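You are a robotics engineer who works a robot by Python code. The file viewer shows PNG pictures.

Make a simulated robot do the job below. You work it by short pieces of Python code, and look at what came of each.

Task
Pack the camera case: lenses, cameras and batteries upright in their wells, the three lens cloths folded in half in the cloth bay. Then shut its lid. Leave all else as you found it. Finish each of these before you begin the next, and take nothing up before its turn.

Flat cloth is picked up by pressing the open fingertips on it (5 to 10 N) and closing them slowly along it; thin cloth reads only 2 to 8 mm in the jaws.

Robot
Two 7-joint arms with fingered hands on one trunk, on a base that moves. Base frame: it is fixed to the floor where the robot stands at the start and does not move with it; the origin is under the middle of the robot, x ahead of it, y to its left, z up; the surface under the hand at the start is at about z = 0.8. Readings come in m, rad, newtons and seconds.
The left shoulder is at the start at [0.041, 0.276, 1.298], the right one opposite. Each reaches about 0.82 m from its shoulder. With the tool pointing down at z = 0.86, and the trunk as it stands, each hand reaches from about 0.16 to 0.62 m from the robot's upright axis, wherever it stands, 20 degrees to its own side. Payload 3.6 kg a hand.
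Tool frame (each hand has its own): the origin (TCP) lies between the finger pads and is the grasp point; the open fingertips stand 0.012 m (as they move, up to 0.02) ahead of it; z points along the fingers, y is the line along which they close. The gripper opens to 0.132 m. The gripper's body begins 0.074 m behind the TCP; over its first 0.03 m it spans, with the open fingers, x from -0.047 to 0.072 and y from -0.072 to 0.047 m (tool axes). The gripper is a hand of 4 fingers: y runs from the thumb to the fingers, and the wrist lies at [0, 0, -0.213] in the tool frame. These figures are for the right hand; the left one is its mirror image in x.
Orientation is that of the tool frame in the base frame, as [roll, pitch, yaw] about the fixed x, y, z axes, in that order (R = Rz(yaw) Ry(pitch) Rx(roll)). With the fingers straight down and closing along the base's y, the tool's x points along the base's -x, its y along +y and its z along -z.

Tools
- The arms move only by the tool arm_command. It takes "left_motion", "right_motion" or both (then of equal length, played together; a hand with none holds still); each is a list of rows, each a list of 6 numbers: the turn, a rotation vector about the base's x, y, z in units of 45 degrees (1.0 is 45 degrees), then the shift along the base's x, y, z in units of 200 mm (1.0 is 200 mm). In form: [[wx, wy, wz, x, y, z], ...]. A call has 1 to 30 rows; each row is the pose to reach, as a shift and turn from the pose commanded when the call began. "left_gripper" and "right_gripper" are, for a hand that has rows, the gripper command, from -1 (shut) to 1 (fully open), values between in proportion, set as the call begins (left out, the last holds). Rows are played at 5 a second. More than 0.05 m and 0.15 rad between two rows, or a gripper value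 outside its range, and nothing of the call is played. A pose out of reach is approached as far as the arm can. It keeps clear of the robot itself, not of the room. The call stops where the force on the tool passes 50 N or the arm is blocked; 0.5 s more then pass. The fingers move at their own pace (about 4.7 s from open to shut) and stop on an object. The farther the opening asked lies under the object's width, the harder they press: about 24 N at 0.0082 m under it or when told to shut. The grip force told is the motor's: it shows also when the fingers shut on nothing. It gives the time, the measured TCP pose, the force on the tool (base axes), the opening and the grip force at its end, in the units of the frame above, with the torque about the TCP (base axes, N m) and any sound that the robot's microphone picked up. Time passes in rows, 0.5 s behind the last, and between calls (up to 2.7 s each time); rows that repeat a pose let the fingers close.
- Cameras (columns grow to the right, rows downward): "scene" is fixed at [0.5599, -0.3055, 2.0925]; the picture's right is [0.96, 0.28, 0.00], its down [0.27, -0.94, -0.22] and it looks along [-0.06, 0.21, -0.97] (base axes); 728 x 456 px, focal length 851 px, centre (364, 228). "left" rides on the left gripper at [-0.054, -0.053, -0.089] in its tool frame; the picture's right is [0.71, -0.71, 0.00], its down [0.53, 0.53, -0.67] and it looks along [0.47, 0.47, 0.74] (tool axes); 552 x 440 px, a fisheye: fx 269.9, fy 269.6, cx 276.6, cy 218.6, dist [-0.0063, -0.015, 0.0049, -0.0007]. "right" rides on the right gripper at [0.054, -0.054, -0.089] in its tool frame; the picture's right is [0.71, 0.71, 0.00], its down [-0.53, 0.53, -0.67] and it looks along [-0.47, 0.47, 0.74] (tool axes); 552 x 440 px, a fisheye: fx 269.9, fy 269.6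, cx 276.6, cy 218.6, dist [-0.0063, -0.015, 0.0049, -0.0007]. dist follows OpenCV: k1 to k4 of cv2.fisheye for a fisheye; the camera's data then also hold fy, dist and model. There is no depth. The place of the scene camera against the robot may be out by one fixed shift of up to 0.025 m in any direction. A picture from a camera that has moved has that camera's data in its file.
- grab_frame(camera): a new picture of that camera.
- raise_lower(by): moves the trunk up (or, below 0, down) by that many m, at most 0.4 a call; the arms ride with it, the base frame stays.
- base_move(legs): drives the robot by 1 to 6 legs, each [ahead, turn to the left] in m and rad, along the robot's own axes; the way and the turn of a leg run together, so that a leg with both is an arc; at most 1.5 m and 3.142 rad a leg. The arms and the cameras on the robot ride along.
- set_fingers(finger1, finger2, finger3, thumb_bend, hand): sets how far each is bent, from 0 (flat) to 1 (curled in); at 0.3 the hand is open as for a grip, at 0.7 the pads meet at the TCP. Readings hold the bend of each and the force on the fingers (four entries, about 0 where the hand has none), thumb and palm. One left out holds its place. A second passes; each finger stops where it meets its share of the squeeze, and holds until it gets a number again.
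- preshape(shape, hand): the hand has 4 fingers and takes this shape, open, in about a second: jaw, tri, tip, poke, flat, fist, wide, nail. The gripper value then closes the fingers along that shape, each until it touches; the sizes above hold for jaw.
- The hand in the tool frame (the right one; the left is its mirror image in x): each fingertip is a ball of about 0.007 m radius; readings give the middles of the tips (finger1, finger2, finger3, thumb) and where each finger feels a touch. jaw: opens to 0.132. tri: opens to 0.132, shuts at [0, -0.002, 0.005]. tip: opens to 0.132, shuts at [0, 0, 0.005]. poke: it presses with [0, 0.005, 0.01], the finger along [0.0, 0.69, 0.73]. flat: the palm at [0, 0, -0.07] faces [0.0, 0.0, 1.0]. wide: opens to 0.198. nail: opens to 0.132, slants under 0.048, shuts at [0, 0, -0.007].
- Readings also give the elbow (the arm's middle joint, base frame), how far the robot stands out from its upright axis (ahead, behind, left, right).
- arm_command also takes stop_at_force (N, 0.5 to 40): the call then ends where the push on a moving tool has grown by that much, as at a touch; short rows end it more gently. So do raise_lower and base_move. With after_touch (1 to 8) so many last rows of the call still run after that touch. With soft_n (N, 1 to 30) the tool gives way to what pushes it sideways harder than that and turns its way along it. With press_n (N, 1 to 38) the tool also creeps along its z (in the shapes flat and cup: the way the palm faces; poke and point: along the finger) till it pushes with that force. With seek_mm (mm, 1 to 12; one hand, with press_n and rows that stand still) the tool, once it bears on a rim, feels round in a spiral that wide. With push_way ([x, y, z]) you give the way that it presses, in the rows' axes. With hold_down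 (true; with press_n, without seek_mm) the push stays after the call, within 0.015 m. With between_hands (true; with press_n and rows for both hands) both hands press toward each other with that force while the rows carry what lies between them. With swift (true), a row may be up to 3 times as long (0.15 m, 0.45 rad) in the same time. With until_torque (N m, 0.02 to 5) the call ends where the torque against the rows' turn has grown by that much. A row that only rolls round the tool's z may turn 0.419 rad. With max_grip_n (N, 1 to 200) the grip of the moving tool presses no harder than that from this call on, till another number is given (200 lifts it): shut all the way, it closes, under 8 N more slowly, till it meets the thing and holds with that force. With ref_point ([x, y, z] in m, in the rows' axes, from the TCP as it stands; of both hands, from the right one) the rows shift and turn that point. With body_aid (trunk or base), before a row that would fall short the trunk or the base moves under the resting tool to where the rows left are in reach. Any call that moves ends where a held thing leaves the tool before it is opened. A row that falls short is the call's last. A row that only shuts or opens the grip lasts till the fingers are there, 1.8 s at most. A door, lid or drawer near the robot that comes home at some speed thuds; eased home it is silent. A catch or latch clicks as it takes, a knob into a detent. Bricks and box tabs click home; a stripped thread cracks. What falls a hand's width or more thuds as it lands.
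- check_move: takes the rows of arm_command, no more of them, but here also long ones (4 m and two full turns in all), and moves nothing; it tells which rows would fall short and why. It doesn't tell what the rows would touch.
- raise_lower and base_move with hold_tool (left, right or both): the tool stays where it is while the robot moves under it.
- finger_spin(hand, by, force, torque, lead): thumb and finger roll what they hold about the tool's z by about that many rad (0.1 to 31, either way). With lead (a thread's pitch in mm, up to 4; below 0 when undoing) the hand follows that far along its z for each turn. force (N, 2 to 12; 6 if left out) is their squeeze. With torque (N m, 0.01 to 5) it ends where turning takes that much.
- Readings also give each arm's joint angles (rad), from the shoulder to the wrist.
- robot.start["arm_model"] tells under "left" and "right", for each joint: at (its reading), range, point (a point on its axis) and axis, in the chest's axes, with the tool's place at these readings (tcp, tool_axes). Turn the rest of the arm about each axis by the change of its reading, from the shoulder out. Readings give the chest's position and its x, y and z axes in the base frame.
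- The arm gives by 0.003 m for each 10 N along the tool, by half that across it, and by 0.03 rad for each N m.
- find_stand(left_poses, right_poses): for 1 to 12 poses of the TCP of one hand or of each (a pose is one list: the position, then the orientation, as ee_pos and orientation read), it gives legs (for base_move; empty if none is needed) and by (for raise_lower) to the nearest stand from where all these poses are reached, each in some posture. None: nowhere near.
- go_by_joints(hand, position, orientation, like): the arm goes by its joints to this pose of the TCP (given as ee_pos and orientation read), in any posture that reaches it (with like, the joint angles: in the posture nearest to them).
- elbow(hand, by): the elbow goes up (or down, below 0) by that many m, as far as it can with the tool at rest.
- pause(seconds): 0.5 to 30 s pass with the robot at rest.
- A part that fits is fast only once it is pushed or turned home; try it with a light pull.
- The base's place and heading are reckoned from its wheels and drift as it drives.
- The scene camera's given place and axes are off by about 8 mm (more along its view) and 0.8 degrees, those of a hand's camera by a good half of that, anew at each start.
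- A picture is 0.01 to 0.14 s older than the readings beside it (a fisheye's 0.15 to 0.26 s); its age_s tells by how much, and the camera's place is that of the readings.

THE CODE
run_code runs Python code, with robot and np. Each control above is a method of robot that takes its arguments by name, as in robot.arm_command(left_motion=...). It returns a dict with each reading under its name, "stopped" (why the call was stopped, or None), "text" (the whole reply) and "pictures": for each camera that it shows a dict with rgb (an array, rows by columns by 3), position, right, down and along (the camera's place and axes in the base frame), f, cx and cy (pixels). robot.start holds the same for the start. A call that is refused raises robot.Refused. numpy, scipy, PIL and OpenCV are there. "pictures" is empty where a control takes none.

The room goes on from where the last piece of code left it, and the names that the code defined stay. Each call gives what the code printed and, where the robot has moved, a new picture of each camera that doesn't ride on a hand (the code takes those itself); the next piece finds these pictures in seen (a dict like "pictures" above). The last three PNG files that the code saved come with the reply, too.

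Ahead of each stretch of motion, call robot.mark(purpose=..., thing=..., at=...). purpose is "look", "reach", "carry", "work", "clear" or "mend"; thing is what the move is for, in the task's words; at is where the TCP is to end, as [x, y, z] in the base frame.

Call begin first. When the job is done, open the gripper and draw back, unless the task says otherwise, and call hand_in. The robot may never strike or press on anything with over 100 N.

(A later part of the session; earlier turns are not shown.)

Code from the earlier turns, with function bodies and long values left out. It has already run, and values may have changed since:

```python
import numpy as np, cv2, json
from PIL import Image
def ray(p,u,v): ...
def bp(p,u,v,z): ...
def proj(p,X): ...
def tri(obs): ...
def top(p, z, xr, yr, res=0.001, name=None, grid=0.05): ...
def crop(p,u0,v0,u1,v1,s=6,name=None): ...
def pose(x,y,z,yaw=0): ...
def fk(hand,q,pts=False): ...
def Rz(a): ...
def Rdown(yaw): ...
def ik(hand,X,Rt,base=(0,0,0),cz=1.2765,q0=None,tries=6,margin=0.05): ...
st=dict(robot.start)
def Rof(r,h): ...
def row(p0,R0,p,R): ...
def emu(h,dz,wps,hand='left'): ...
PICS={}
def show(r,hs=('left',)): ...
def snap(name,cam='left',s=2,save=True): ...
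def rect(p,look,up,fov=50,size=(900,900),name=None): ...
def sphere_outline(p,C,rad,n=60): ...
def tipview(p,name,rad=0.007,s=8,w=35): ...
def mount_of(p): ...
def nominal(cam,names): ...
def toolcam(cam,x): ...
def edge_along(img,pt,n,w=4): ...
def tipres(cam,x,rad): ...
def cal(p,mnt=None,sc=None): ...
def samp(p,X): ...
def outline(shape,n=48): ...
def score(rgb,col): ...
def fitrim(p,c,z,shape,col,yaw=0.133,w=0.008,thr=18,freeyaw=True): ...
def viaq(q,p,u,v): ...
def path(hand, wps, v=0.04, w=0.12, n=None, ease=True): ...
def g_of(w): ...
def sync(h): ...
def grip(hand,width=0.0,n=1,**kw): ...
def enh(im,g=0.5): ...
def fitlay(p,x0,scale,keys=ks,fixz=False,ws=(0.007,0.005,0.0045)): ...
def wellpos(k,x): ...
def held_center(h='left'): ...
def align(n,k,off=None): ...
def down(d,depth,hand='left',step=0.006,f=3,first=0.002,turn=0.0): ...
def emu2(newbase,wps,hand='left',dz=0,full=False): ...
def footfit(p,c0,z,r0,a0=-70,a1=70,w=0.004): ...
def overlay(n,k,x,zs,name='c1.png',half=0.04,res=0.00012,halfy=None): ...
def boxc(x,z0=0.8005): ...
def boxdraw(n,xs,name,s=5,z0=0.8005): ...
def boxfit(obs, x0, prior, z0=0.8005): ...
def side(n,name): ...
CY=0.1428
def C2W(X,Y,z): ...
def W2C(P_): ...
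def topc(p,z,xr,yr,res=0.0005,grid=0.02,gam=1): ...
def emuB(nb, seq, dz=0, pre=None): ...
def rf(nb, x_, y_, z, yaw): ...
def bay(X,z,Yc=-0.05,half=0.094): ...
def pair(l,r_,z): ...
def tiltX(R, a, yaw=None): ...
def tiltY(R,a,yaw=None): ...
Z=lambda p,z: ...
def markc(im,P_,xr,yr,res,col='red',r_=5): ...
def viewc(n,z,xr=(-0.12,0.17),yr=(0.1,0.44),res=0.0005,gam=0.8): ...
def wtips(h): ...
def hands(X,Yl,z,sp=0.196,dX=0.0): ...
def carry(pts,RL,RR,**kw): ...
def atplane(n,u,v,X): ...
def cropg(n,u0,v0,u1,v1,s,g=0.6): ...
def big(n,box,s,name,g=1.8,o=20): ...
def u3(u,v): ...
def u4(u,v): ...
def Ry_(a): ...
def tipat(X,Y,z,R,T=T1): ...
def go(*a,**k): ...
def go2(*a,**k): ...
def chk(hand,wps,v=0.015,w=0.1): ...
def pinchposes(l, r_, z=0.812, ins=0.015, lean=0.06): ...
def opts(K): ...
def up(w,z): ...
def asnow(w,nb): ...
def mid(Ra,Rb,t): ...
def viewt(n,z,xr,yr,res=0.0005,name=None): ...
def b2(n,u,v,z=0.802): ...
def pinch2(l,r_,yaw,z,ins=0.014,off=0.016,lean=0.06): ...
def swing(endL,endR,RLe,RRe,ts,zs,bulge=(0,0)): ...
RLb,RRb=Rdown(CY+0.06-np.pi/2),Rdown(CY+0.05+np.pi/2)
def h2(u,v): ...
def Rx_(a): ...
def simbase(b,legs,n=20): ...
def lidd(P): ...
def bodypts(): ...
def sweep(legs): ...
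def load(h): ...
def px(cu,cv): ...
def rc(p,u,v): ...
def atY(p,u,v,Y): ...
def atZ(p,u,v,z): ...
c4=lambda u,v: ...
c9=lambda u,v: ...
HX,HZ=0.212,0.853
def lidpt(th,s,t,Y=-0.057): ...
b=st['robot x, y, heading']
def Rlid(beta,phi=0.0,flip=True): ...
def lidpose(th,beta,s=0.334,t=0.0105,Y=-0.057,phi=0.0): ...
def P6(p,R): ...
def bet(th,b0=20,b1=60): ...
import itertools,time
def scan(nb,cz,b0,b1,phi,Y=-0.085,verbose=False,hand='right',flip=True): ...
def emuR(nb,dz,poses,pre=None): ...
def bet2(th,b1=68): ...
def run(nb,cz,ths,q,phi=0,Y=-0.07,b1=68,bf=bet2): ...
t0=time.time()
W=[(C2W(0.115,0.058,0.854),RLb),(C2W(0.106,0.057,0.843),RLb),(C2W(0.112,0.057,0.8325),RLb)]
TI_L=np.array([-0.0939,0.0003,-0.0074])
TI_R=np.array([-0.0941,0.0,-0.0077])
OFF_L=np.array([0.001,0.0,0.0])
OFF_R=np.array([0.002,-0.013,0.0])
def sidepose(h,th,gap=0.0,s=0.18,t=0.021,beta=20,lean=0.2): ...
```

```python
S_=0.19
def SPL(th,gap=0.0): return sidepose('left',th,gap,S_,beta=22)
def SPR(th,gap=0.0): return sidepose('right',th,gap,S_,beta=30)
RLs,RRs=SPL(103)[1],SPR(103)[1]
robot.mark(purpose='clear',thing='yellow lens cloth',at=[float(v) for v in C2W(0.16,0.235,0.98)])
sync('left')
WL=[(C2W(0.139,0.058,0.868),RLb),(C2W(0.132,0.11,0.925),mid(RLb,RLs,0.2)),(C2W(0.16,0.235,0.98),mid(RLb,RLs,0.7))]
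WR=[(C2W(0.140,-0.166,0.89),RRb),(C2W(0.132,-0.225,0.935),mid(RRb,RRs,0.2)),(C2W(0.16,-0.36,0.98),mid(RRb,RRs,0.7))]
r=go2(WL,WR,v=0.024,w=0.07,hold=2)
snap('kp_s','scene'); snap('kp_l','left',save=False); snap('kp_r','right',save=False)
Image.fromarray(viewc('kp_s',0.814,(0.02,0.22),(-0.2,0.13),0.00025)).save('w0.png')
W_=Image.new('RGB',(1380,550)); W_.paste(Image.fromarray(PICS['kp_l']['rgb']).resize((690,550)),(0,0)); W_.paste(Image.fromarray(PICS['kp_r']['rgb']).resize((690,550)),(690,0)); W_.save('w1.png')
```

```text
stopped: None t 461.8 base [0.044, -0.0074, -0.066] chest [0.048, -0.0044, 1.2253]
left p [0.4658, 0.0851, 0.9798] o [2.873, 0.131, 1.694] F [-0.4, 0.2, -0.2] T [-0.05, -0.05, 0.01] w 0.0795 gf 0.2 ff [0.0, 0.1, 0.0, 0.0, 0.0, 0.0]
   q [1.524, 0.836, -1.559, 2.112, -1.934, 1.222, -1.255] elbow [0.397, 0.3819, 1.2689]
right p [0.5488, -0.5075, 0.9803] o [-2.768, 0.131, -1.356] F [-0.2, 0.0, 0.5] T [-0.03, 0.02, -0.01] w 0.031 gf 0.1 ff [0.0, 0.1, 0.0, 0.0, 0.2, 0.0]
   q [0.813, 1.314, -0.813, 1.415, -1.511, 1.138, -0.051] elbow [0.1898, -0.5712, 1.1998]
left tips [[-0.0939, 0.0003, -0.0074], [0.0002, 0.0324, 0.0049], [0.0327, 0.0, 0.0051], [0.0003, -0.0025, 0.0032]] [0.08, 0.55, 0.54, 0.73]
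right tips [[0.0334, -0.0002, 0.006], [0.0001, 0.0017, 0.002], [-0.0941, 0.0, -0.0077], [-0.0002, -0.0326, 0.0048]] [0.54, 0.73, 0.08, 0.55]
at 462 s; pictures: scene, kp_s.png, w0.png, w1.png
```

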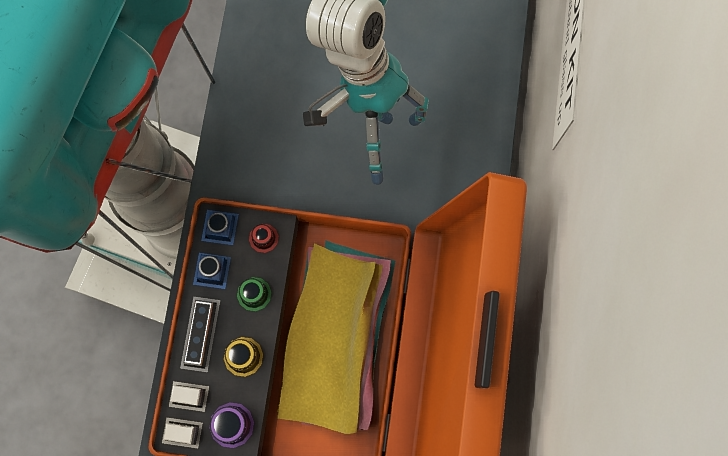

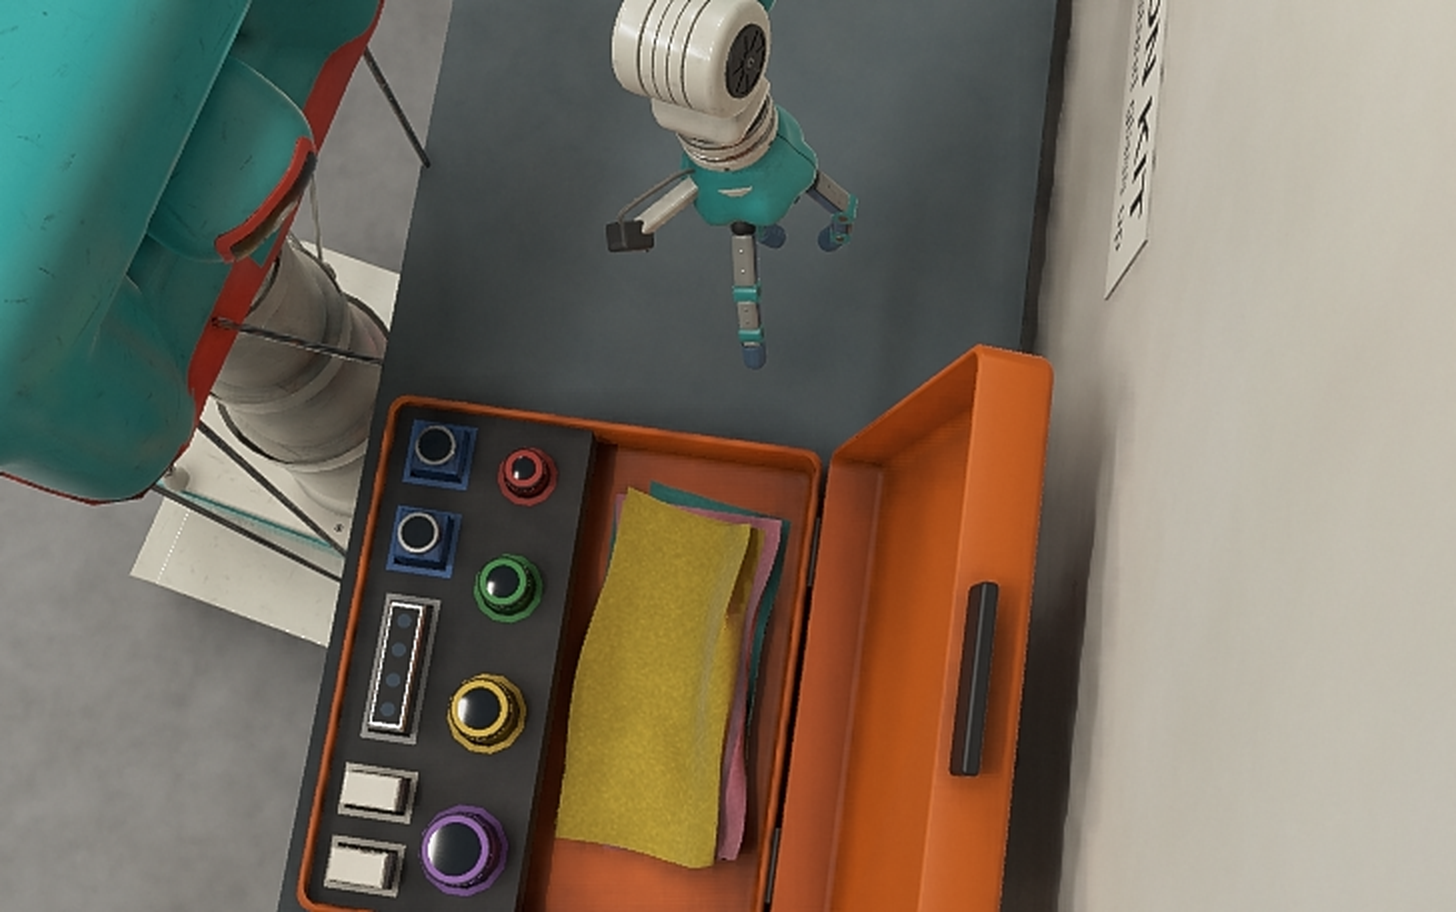

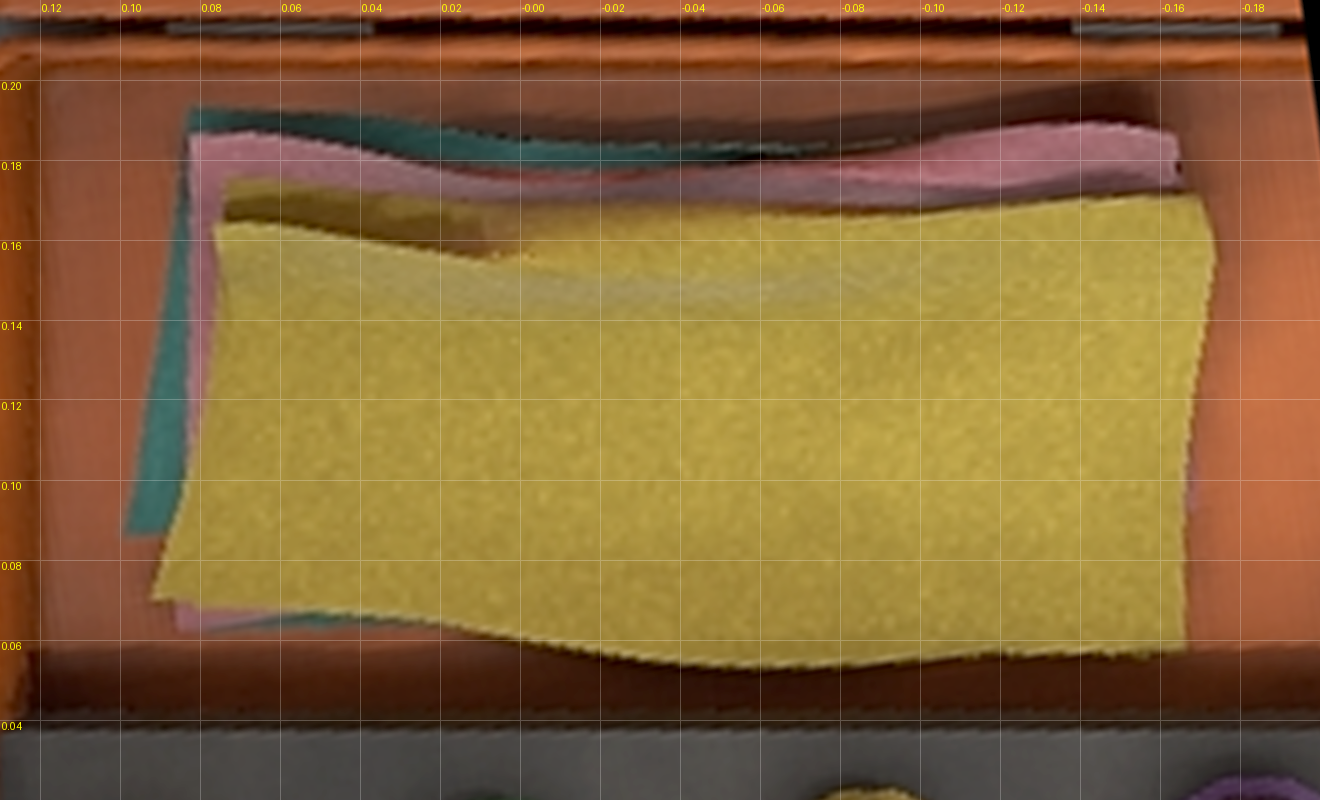

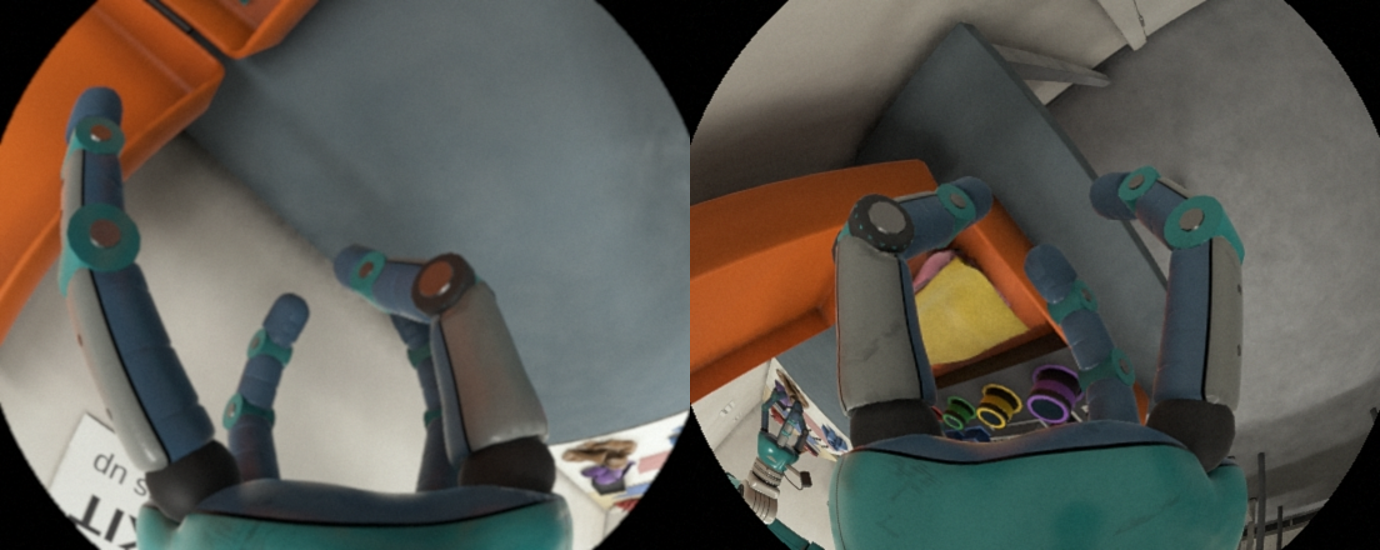

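```python
robot.mark(purpose='reach',thing='lid of the camera case',at=[float(v) for v in SPR(103,0.0)[0]])
WL=[SPL(88,0.018),SPL(103,0.014),SPL(103,0.007)]
WR=[SPR(88,0.018),SPR(103,0.014),SPR(103,0.007)]
r=go2(WL,WR,v=0.018,w=0.06,hold=2,stop_at_force=None) if False else go2(WL,WR,v=0.018,w=0.06,hold=2)
T0={h:(np.array(st[h+'_ft_force']),np.array(st[h+'_ft_torque'])) for h in ('left','right')}
snap('kq_s','scene'); snap('kq_l','left'); snap('kq_r','right')
print([W2C(wtips('left')[0]).round(4),W2C(wtips('right')[2]).round(4)])
```

```text
stopped: None t 465.4 base [0.044, -0.0074, -0.066] chest [0.0481, -0.0044, 1.2253]
left p [0.5903, 0.1018, 1.0092] o [2.747, 0.183, 1.64] F [-0.3, 0.4, 0.0] T [-0.06, -0.02, -0.01] w 0.0795 gf 0.1 ff [0.0, 0.0, 0.0, 0.1, 0.0, 0.0]
   q [1.525, 0.867, -1.518, 1.777, -1.894, 1.082, -1.625] elbow [0.3939, 0.39, 1.2731]
right p [0.6789, -0.4898, 1.0105] o [-2.613, 0.178, -1.328] F [-0.2, -0.2, 0.5] T [-0.01, 0.03, 0.01] w 0.031 gf 0.1 ff [0.0, 0.0, 0.1, 0.0, 0.0, 0.1]
   q [1.117, 0.942, -0.817, 0.754, -1.506, 1.161, -0.354] elbow [0.2972, -0.492, 1.1921]
left tips [[-0.0939, 0.0003, -0.0074], [0.0002, 0.0324, 0.0049], [0.0327, 0.0, 0.0051], [0.0003, -0.0025, 0.0032]] [0.08, 0.55, 0.54, 0.73]
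right tips [[0.0334, -0.0002, 0.006], [0.0001, 0.0017, 0.002], [-0.0941, 0.0, -0.0077], [-0.0002, -0.0326, 0.0048]] [0.54, 0.73, 0.08, 0.55]
[array([0.2767, 0.1429, 1.0331]), array([ 0.2765, -0.2741,  1.0337])]
at 465 s; pictures: scene, kq_s.png, kq_l.png, kq_r.png
```

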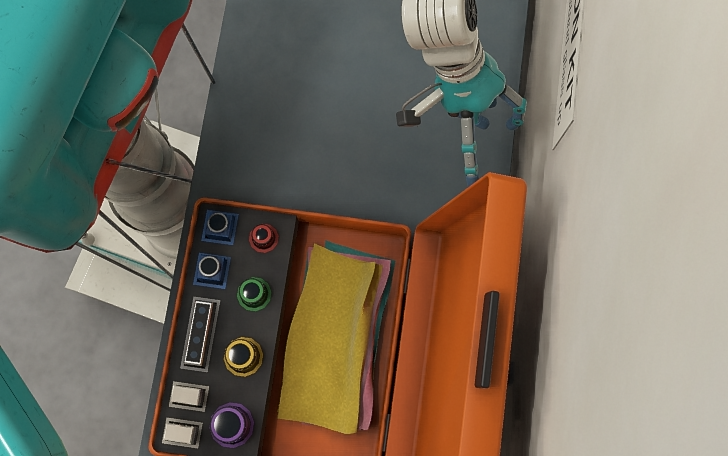

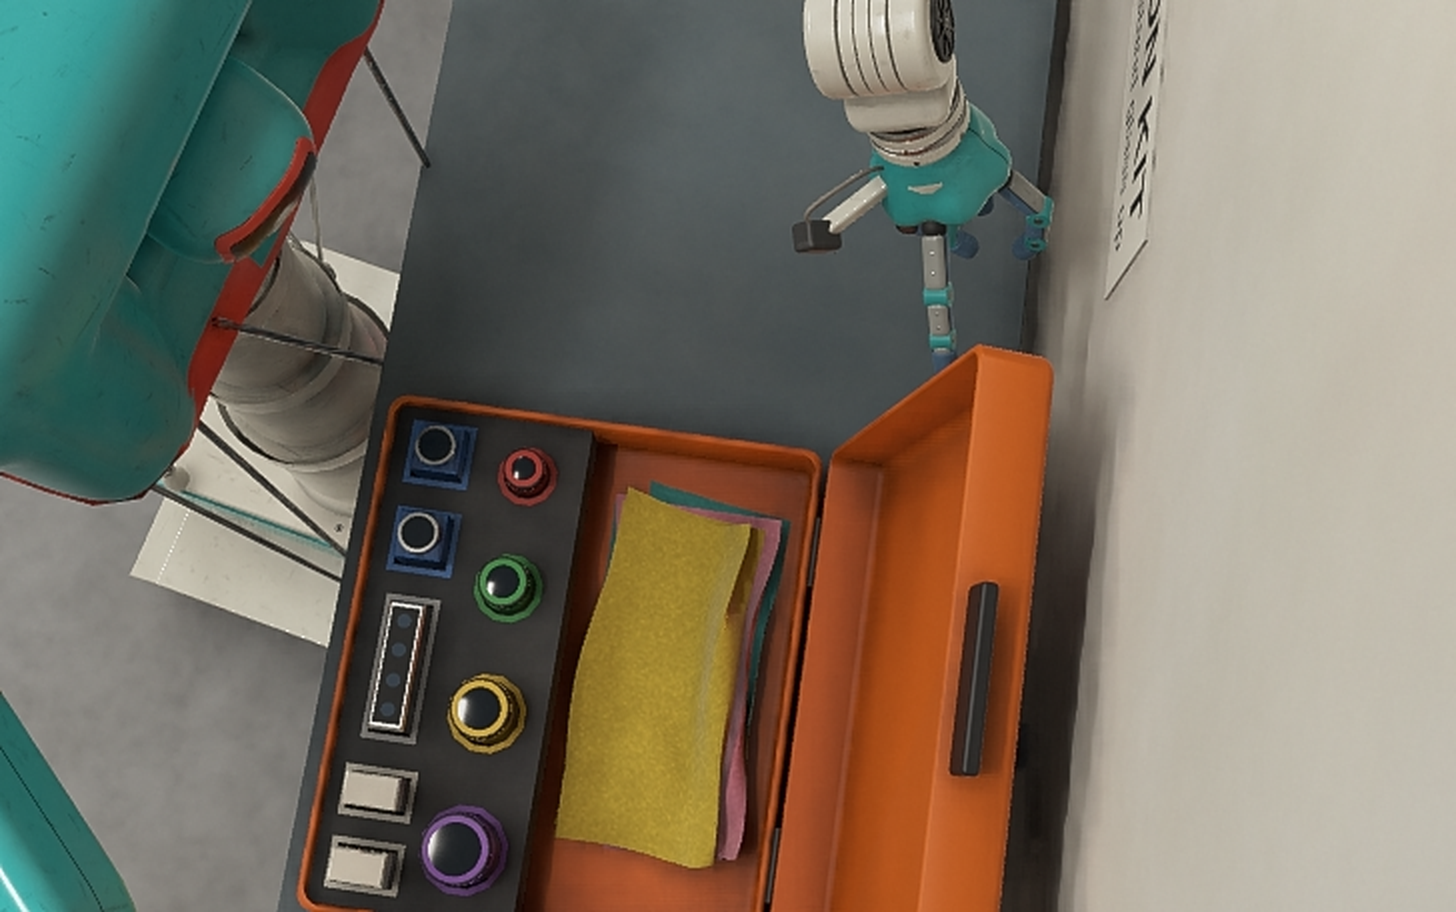

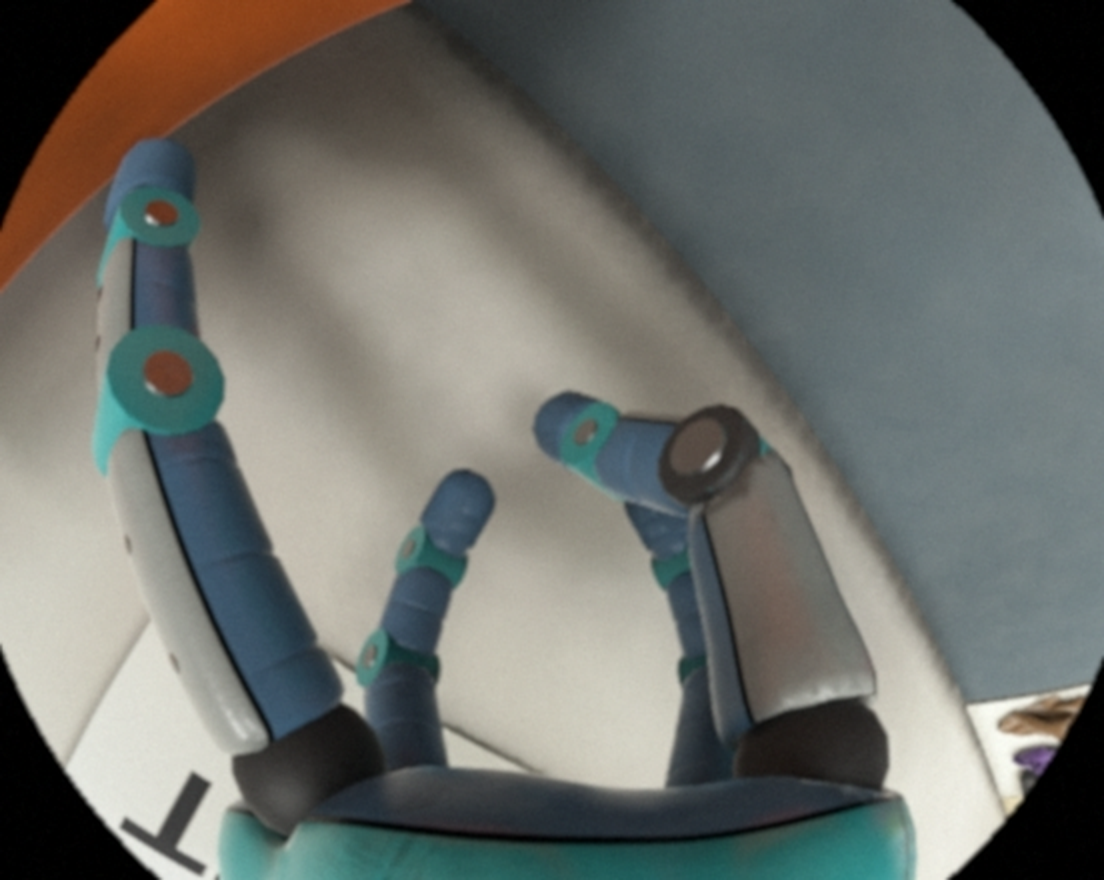

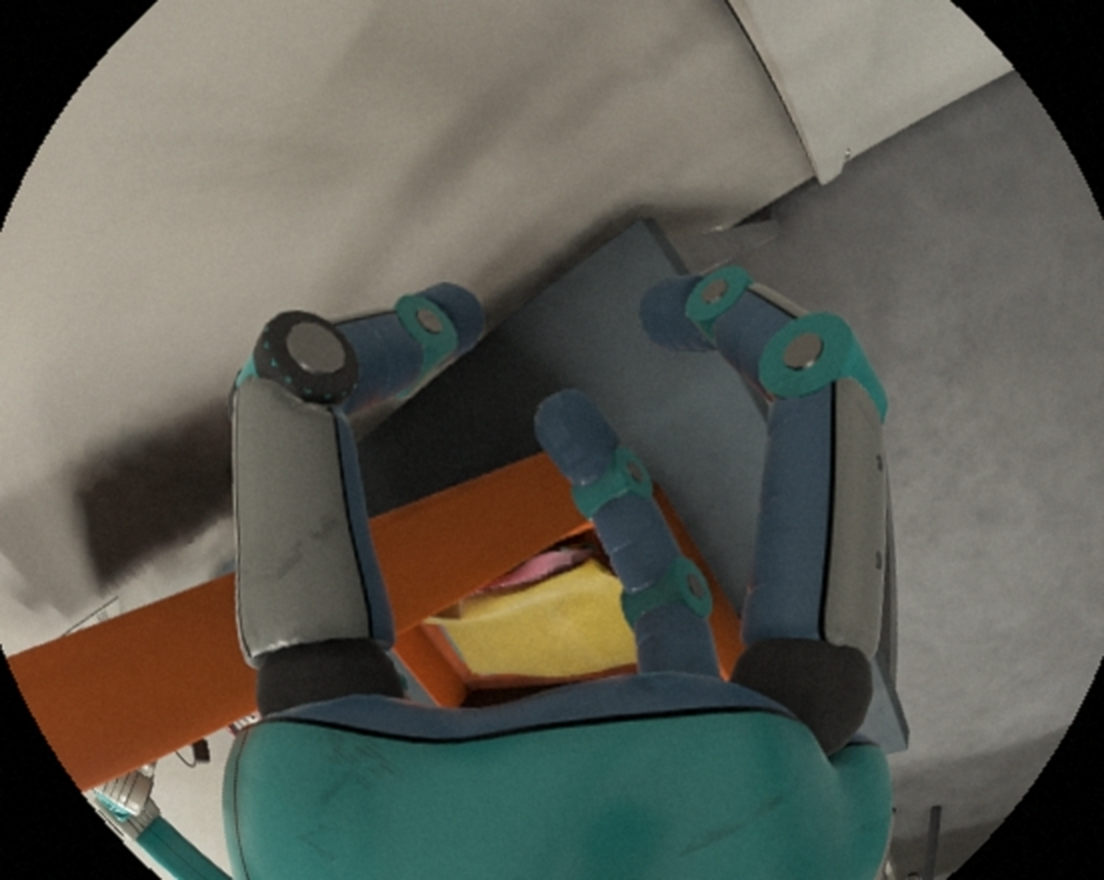

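```python
def st_(P,th=103):
    th=np.radians(th); d=np.array([P[0]-HX,P[2]-HZ]); return round(float(d@[-np.cos(th),np.sin(th)]),4),round(float(d@[np.sin(th),np.cos(th)]),4)
h2=lambda u,v:((u+.5)/2-.5,(v+.5)/2-.5)
pl_=cal('kq_l'); pr_=cal('kq_r')
for Y in (0.126,0.129,0.132): print('left back edge',Y,[st_(atY(pl_,*h2(*uv),Y)) for uv in [(2,289),(108,183),(170,133),(300,48),(408,3)]])
print('left tip',st_(W2C(wtips('left')[0])))
for Y in (-0.253,-0.257,-0.261):
    print('right back',Y,[st_(atY(pr_,*h2(*uv),Y)) for uv in [(12,657),(233,572),(372,518),(540,453)]])
    print('right rim ',Y,[st_(atY(pr_,*h2(*uv),Y)) for uv in [(88,790),(250,712),(400,635),(585,527)]])
print('right tip',st_(W2C(wtips('right')[2])))
big('kq_r',(180,240,340,360),8,'w0.png',g=1.6,o=10)
```

```text
left back edge 0.126 [(0.2232, 0.0352), (0.1939, 0.0365), (0.1775, 0.0367), (0.1412, 0.036), (0.1034, 0.0384)]
left back edge 0.129 [(0.2228, 0.0312), (0.1948, 0.0324), (0.1791, 0.0326), (0.1443, 0.0319), (0.1081, 0.0342)]
left back edge 0.132 [(0.2224, 0.0271), (0.1956, 0.0282), (0.1806, 0.0285), (0.1474, 0.0278), (0.1129, 0.03)]
left tip (0.1901, 0.0225)
right back -0.253 [(0.3031, 0.0431), (0.2165, 0.0445), (0.1553, 0.0453), (0.0454, 0.0464)]
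right rim  -0.253 [(0.2981, -0.0007), (0.2326, 0.0004), (0.1663, -0.0), (0.0377, -0.0)]
right back -0.257 [(0.3023, 0.0428), (0.2176, 0.0441), (0.1577, 0.0449), (0.0502, 0.0459)]
right rim  -0.257 [(0.2974, -0.0001), (0.2333, 0.001), (0.1684, 0.0006), (0.0427, 0.0005)]
right back -0.261 [(0.3014, 0.0424), (0.2187, 0.0437), (0.1601, 0.0445), (0.055, 0.0455)]
right rim  -0.261 [(0.2967, 0.0004), (0.234, 0.0016), (0.1706, 0.0011), (0.0477, 0.0011)]
right tip (0.1906, 0.0221)
at 465 s; pictures: w0.png
```

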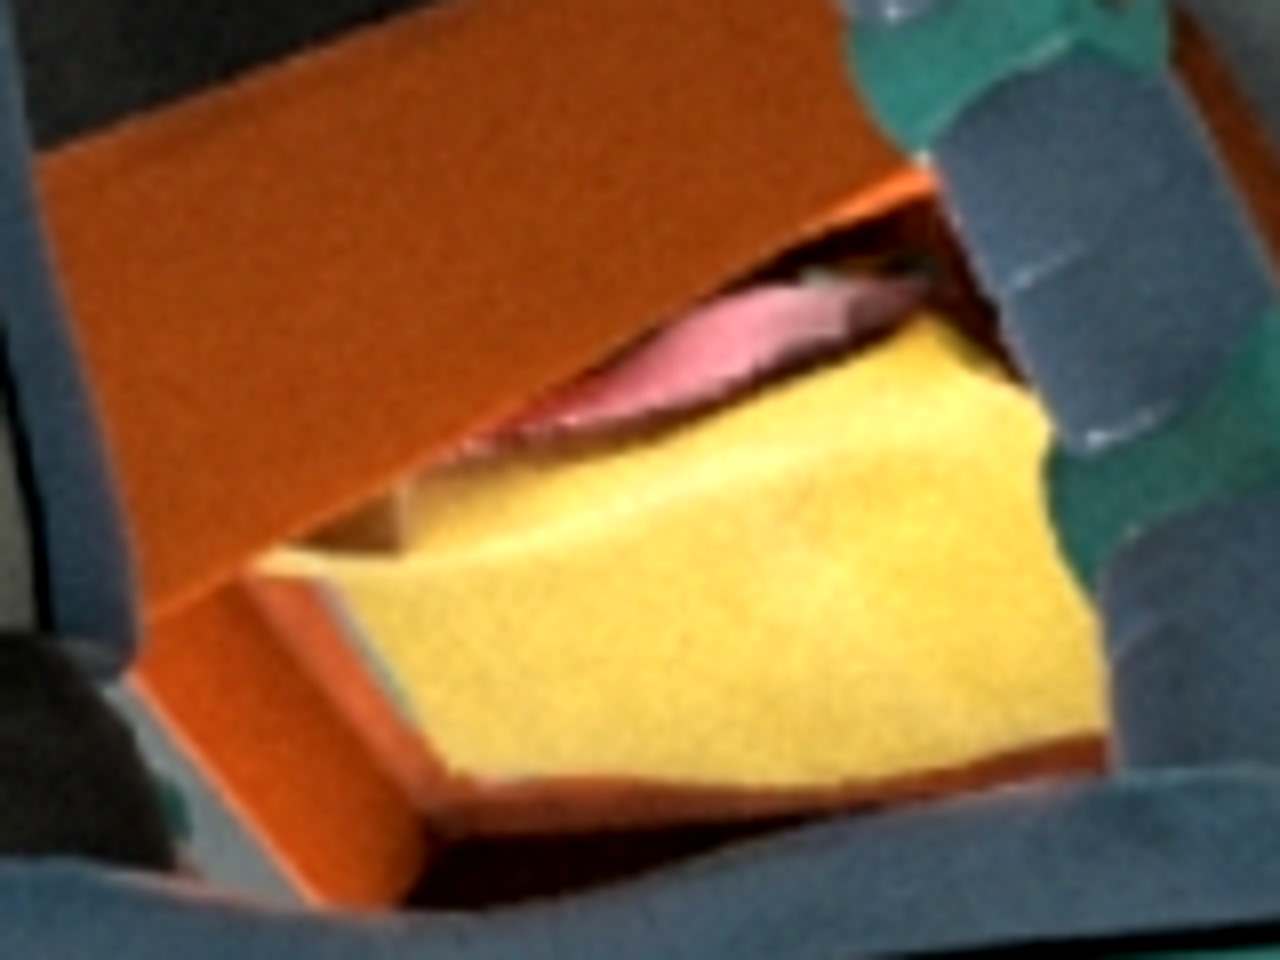

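```python
robot.mark(purpose='work',thing='lid of the camera case (shut it)',at=[float(v) for v in SPR(0,0.0)[0]])
dL=Rz(CY)@np.array([-0.004,-0.003,0.001])/0.2; dR=Rz(CY)@np.array([0,0.006,0])/0.2
rl=[[0,0,0]+list(dL)]*7; rr=[[0,0,0]+list(dR)]*7
r=robot.arm_command(left_motion=rl,right_motion=rr,press_n=8,between_hands=True); show(r,('left','right'))
print(r['text'][:400])
def rep():
    for h,i in (('left',0),('right',2)):
        F=Rz(-CY)@(np.array(st[h+'_ft_force'])-T0[h][0]); P=W2C(wtips(h)[i])
        print(h,'tip',P.round(4),'tool',st[h+'_fingertips'][i],'F',F.round(1),'bend',st[h+'_bend'])
rep()
```

```text
stopped: None t 467.3 base [0.044, -0.0074, -0.066] chest [0.0478, -0.0047, 1.2253]
left p [0.5886, 0.086, 1.0102] o [2.745, 0.185, 1.64] F [-1.6, 5.7, 0.1] T [-0.18, -0.04, -0.11] w 0.0782 gf 2.6 ff [5.6, 0.0, 0.0, 0.0, 0.0, 0.1]
   q [1.534, 0.827, -1.515, 1.759, -1.897, 1.096, -1.602] elbow [0.3979, 0.3779, 1.2721]
right p [0.6745, -0.4739, 1.0121] o [-2.611, 0.185, -1.33] F [0.7, -7.7, 2.2] T [0.33, 0.09, 0.12] w 0.031 gf 3.4 ff [0.0, 0.0, 7.5, 0.0, 0.1, 0.0]
   q [1.093, 0.969, -0.824, 0.866, -1.518, 1.145, -0.267] elbow [0.2891, -0.4999, 1.1901]
  >> left_touch: [[-0.1, -0.0019, -0.0041], -, -, -]
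  >> right_touch: [-, -, [-0.0959, 0.0007, -0.0014], -]
clock: 467.3
left_ee_pos: [0.5886, 0.086, 1.0102]
left_orientation: [2.745, 0.185, 1.64]
left_ft_force: [-1.6, 5.7, 0.1]
left_mean force: [-0.75, 2.44, 0.21]
left_ft_torque: [-0.18, -0.04, -0.11]
left_grip_width: 0.0782
left_gripper_force: 2.6
left_shape: fingers
left_bend: [0.1, 0.55, 0.54, 0.73]
left_finger forces: [5.6, 0.0, 0.0, 0.0, 0.0, 0.1]
left_fingertips: [[-0.093, -0.0002, -0.0067], [0.0
left tip [0.2726 0.1282 1.0333] tool [-0.093, -0.0002, -0.0067] F [-0.5  5.4  0.1] bend [0.1, 0.55, 0.54, 0.73]
right tip [ 0.2774 -0.2623  1.0319] tool [-0.0888, -0.0005, -0.0038] F [-0.2 -7.6  1.7] bend [0.54, 0.73, 0.14, 0.55]
at 467 s; pictures: scene
```

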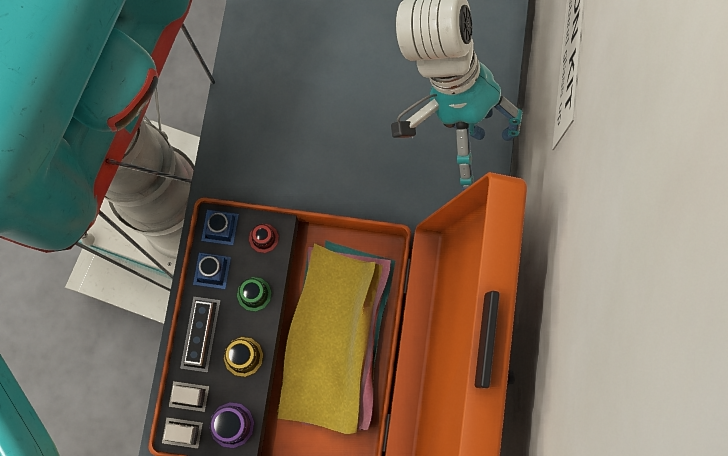

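```python
def arcrows(th0,ths,s=0.19,t=0.021): return [[0,0,0]+[float(v) for v in (lidpt(th,s,t)-lidpt(th0,s,t))/0.2] for th in ths]
rows=arcrows(103,[102,100,97,93,89,85,82,80,80,80])
r=robot.arm_command(left_motion=rows,right_motion=rows,press_n=6.5,between_hands=True); show(r,('left','right')); rep()
snap('kr_s','scene',save=False); snap('kr_l','left'); snap('kr_r','right')
print([st_(W2C(wtips(h)[i]),80) for h,i in (('left',0),('right',2))])
```

```text
stopped: None t 469.5 base [0.044, -0.0074, -0.066] chest [0.048, -0.0048, 1.2253]
left p [0.5146, 0.0743, 1.0203] o [2.745, 0.185, 1.639] F [-1.6, 5.6, 0.4] T [-0.24, -0.03, -0.16] w 0.0756 gf 2.5 ff [5.2, 0.1, 0.1, 0.1, 0.0, 0.0]
   q [1.559, 0.857, -1.503, 2.042, -1.972, 1.201, -1.351] elbow [0.395, 0.3841, 1.2832]
right p [0.6013, -0.4842, 1.0215] o [-2.614, 0.176, -1.335] F [2.5, -8.3, 0.4] T [0.18, 0.09, -0.01] w 0.031 gf 4.4 ff [0.0, 0.0, 8.1, 0.0, 0.0, 0.0]
   q [0.895, 1.241, -0.777, 1.33, -1.489, 1.089, -0.072] elbow [0.214, -0.5591, 1.199]
  >> left_touch: [[-0.0982, -0.0024, -0.0034], -, -, -]
  >> right_touch: [-, -, [-0.0965, 0.0009, -0.0006], -]
left tip [0.1991 0.1292 1.0405] tool [-0.0904, 0.0001, -0.0039] F [-0.5  5.3  0.4] bend [0.12, 0.55, 0.54, 0.73]
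right tip [ 0.2039 -0.2618  1.0405] tool [-0.0888, -0.0005, -0.0038] F [ 1.5 -8.4 -0.1] bend [0.54, 0.73, 0.14, 0.55]
[(0.1869, 0.0199), (0.1861, 0.0246)]
at 470 s; pictures: scene, kr_l.png, kr_r.png
```

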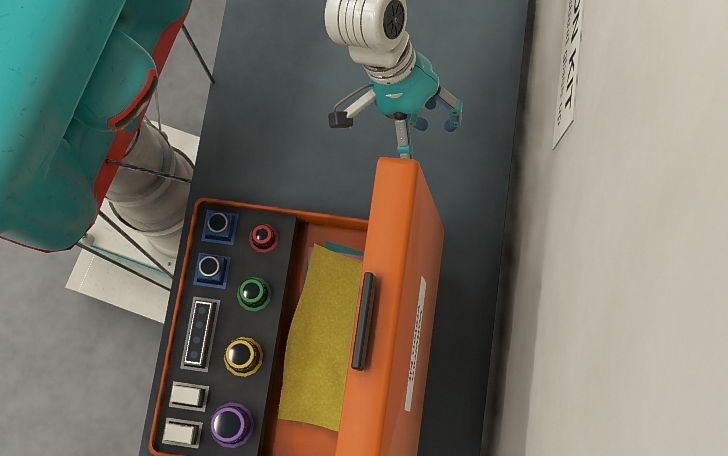

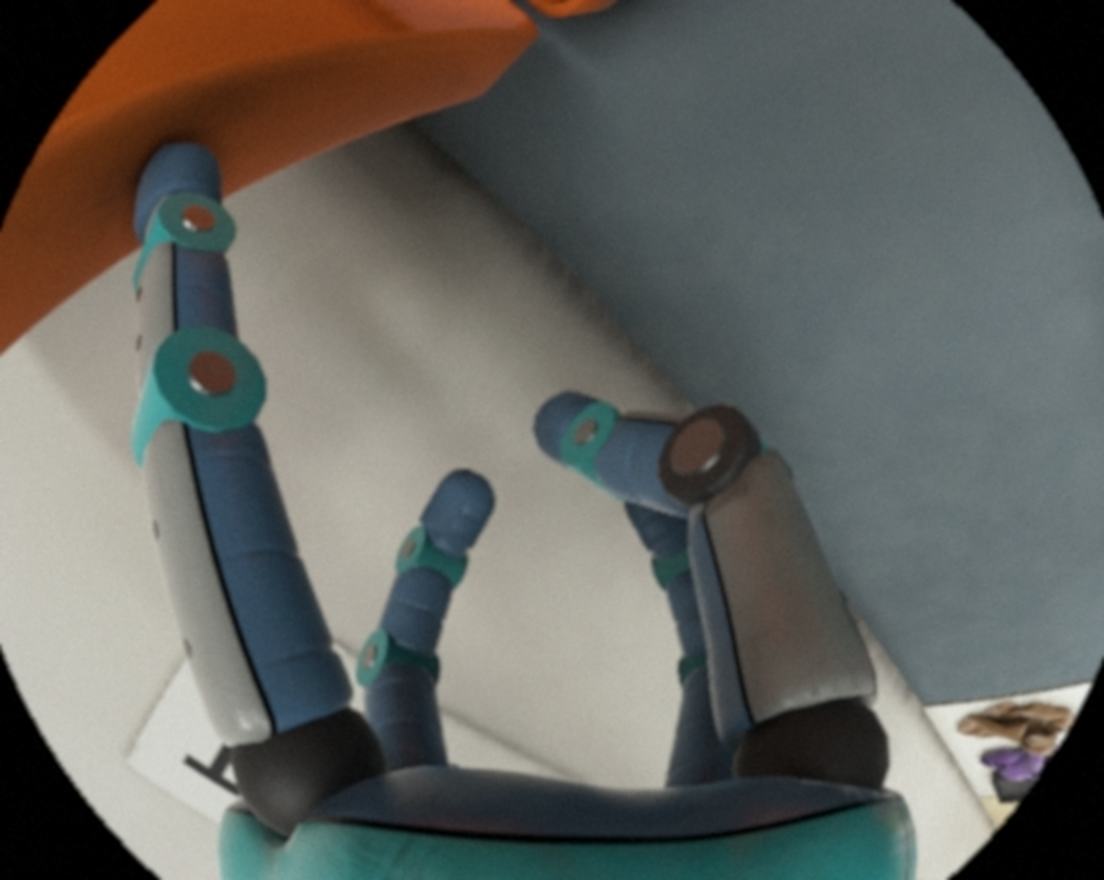

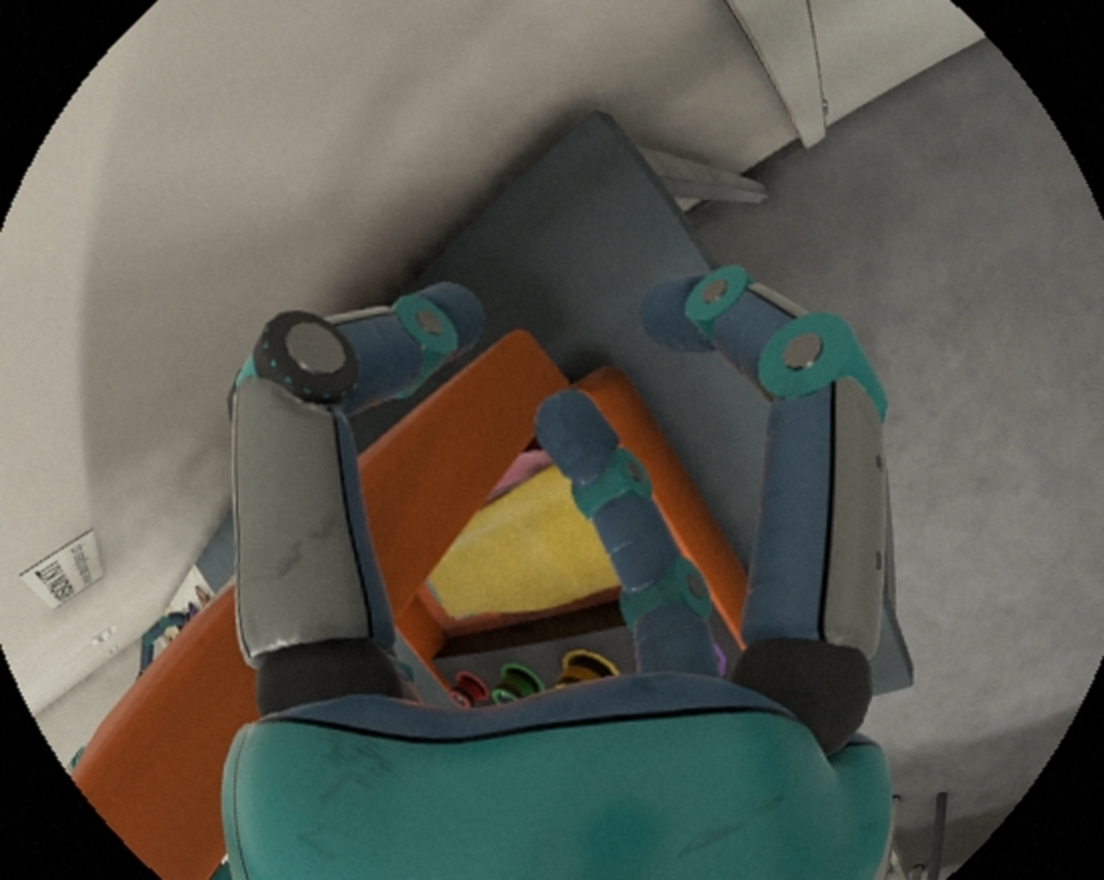

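```python
pl_=cal('kr_l'); pr_=cal('kr_r')
print('left back',[st_(atY(pl_,*h2(*uv),0.122),80) for uv in [(2,352),(135,240),(225,195),(410,120),(485,93)]])
print('left rim',[st_(atY(pl_,*h2(*uv),0.122),80) for uv in [(30,190),(130,100),(250,50),(380,30),(530,30)]])
print('right back',[st_(atY(pr_,*h2(*uv),-0.255),80) for uv in [(90,738),(235,585),(360,455),(515,332)]])
print('right rim',[st_(atY(pr_,*h2(*uv),-0.255),80) for uv in [(392,622),(470,520),(535,440)]])
rows=arcrows(80,[79,76.5,73,69,65,61,57,53,49,46,45,45,45],s=0.187,t=0.022)
r=robot.arm_command(left_motion=rows,right_motion=rows,press_n=8,between_hands=True); show(r,('left','right')); rep()
snap('ks_s','scene',save=False); snap('ks_l','left'); snap('ks_r','right')
print([st_(W2C(wtips(h)[i]),45) for h,i in (('left',0),('right',2))])
```

```text
left back [(0.2237, 0.0429), (0.189, 0.0396), (0.1613, 0.0422), (0.0723, 0.0446), (0.0101, 0.0416)]
left rim [(0.2149, 0.0111), (0.1977, 0.0029), (0.1736, -0.0002), (0.1331, -0.0003), (0.0279, 0.0014)]
right back [(0.2811, 0.0528), (0.2135, 0.0504), (0.1457, 0.0515), (0.0208, 0.0455)]
right rim [(0.1837, 0.0041), (0.1277, 0.0031), (0.0654, 0.0007)]
stopped: None t 472.6 base [0.044, -0.0074, -0.066] chest [0.0475, -0.0048, 1.2253]
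left p [0.4086, 0.056, 0.9806] o [2.747, 0.182, 1.637] F [-2.0, 3.8, 0.0] T [-0.11, -0.05, -0.14] w 0.0709 gf 2.0 ff [3.7, 0.1, 0.1, 0.0, 0.0, 0.1]
   q [1.494, 0.726, -1.555, 2.323, -2.182, 1.375, -0.963] elbow [0.408, 0.353, 1.2499]
right p [0.4947, -0.4955, 0.9813] o [-2.608, 0.171, -1.333] F [0.8, -7.3, -0.9] T [0.02, 0.03, 0.12] w 0.031 gf 3.4 ff [0.0, 0.0, 6.9, 0.0, 0.0, 0.1]
   q [0.531, 1.538, -0.71, 1.731, -1.414, 0.822, -0.019] elbow [0.1172, -0.595, 1.2258]
  >> left_touch: [[-0.0926, -0.0012, 0.0004], -, -, -]
  >> right_touch: [-, -, [-0.0919, 0.0014, 0.0015], -]
left tip [0.0925 0.1307 0.9981] tool [-0.0854, 0.0002, -0.0022] F [-1.2  3.6  0. ] bend [0.17, 0.55, 0.54, 0.73]
right tip [ 0.0971 -0.2617  0.9969] tool [-0.0844, 0.0005, -0.0018] F [-0.  -7.2 -1.4] bend [0.54, 0.73, 0.18, 0.55]
[(0.1871, 0.0181), (0.183, 0.0205)]
at 473 s; pictures: scene, ks_l.png, ks_r.png
```

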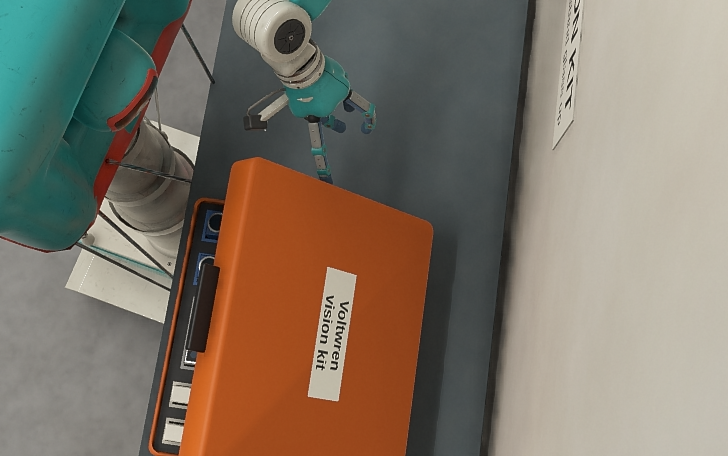

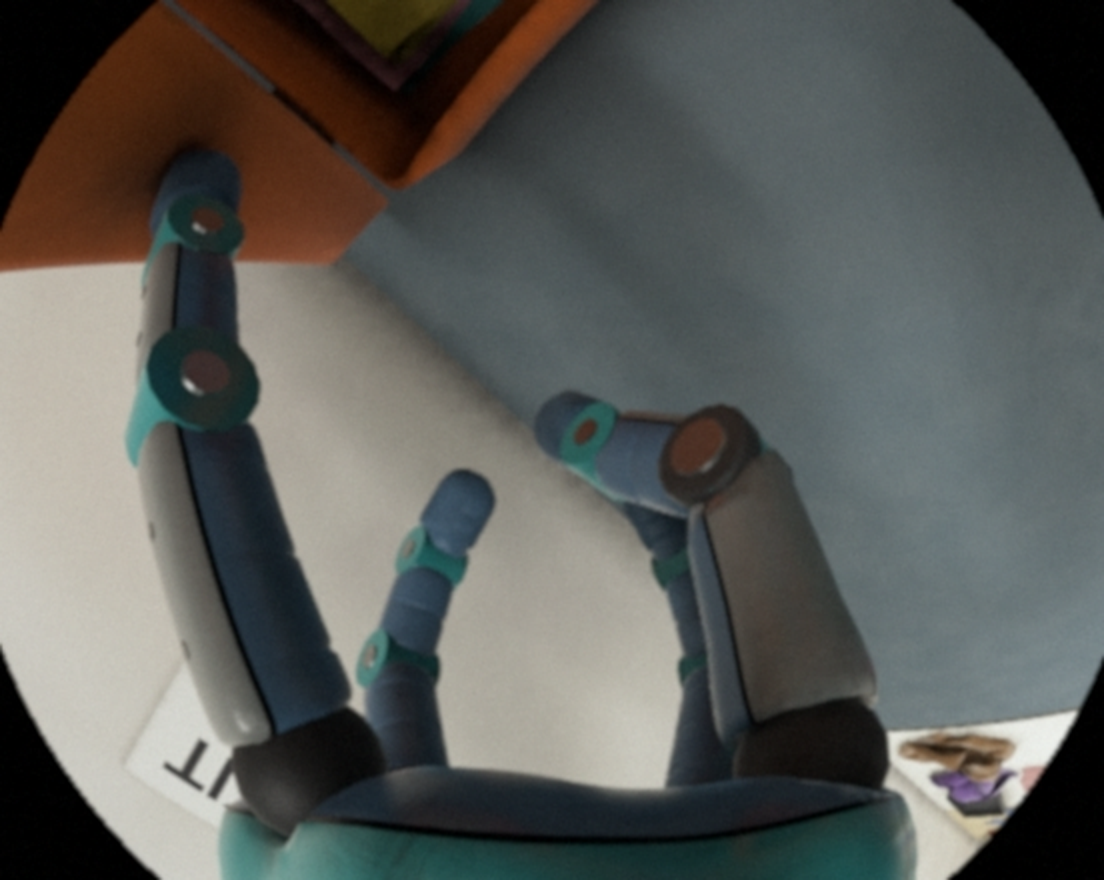

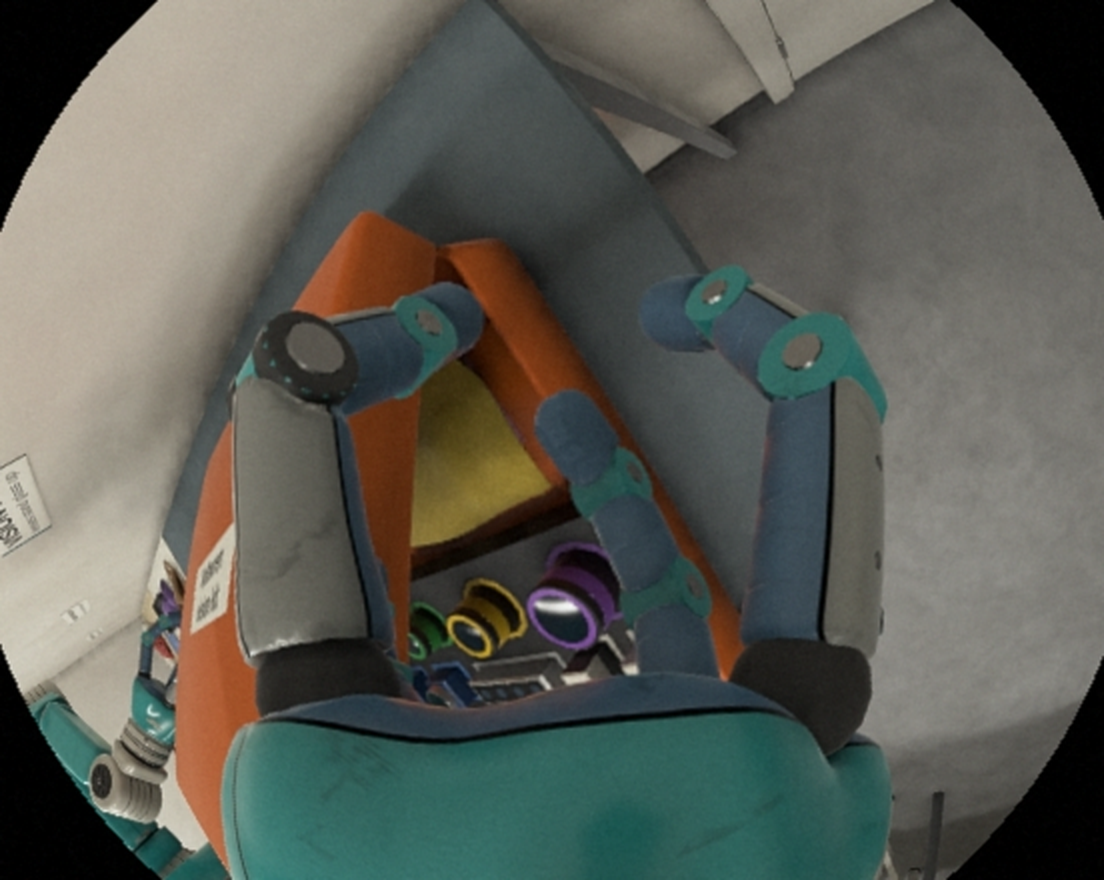

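```python
pl_=cal('ks_l'); pr_=cal('ks_r')
print('left back',[st_(atY(pl_,*h2(*uv),0.123),45) for uv in [(2,271),(140,262),(250,261),(330,263)]])
print('left rim',[st_(atY(pl_,*h2(*uv),0.123),45) for uv in [(387,202)]])
print('right rim',[st_(atY(pr_,*h2(*uv),-0.255),45) for uv in [(437,252),(419,400),(412,545),(410,640),(411,695)]])
ps=cal('ks_s')
# tab's front edge in the scene picture against the model
for th in (43,45,47,49):
    print(th,[proj(ps,lidpt(th,0.343,t,Y)).round(1).tolist() for t,Y in ((0.007,-0.008),(0.007,-0.107))])
big('ks_s',(140,140,300,400),4,'w0.png',g=1.4,o=0)
```

```text
left back [(0.2195, 0.0385), (0.1799, 0.0389), (0.1207, 0.0392), (0.0271, 0.0392)]
left rim [(0.0241, 0.0014)]
right rim [(0.0149, 0.0008), (0.1062, 0.0009), (0.167, -0.0005), (0.2009, -0.0008), (0.2198, -0.0013)]
43 [[194.4, 263.4], [178.0, 349.4]]
45 [[200.2, 263.0], [183.8, 349.8]]
47 [[206.4, 262.7], [190.1, 350.2]]
49 [[213.1, 262.4], [196.7, 350.7]]
at 473 s; pictures: w0.png
```

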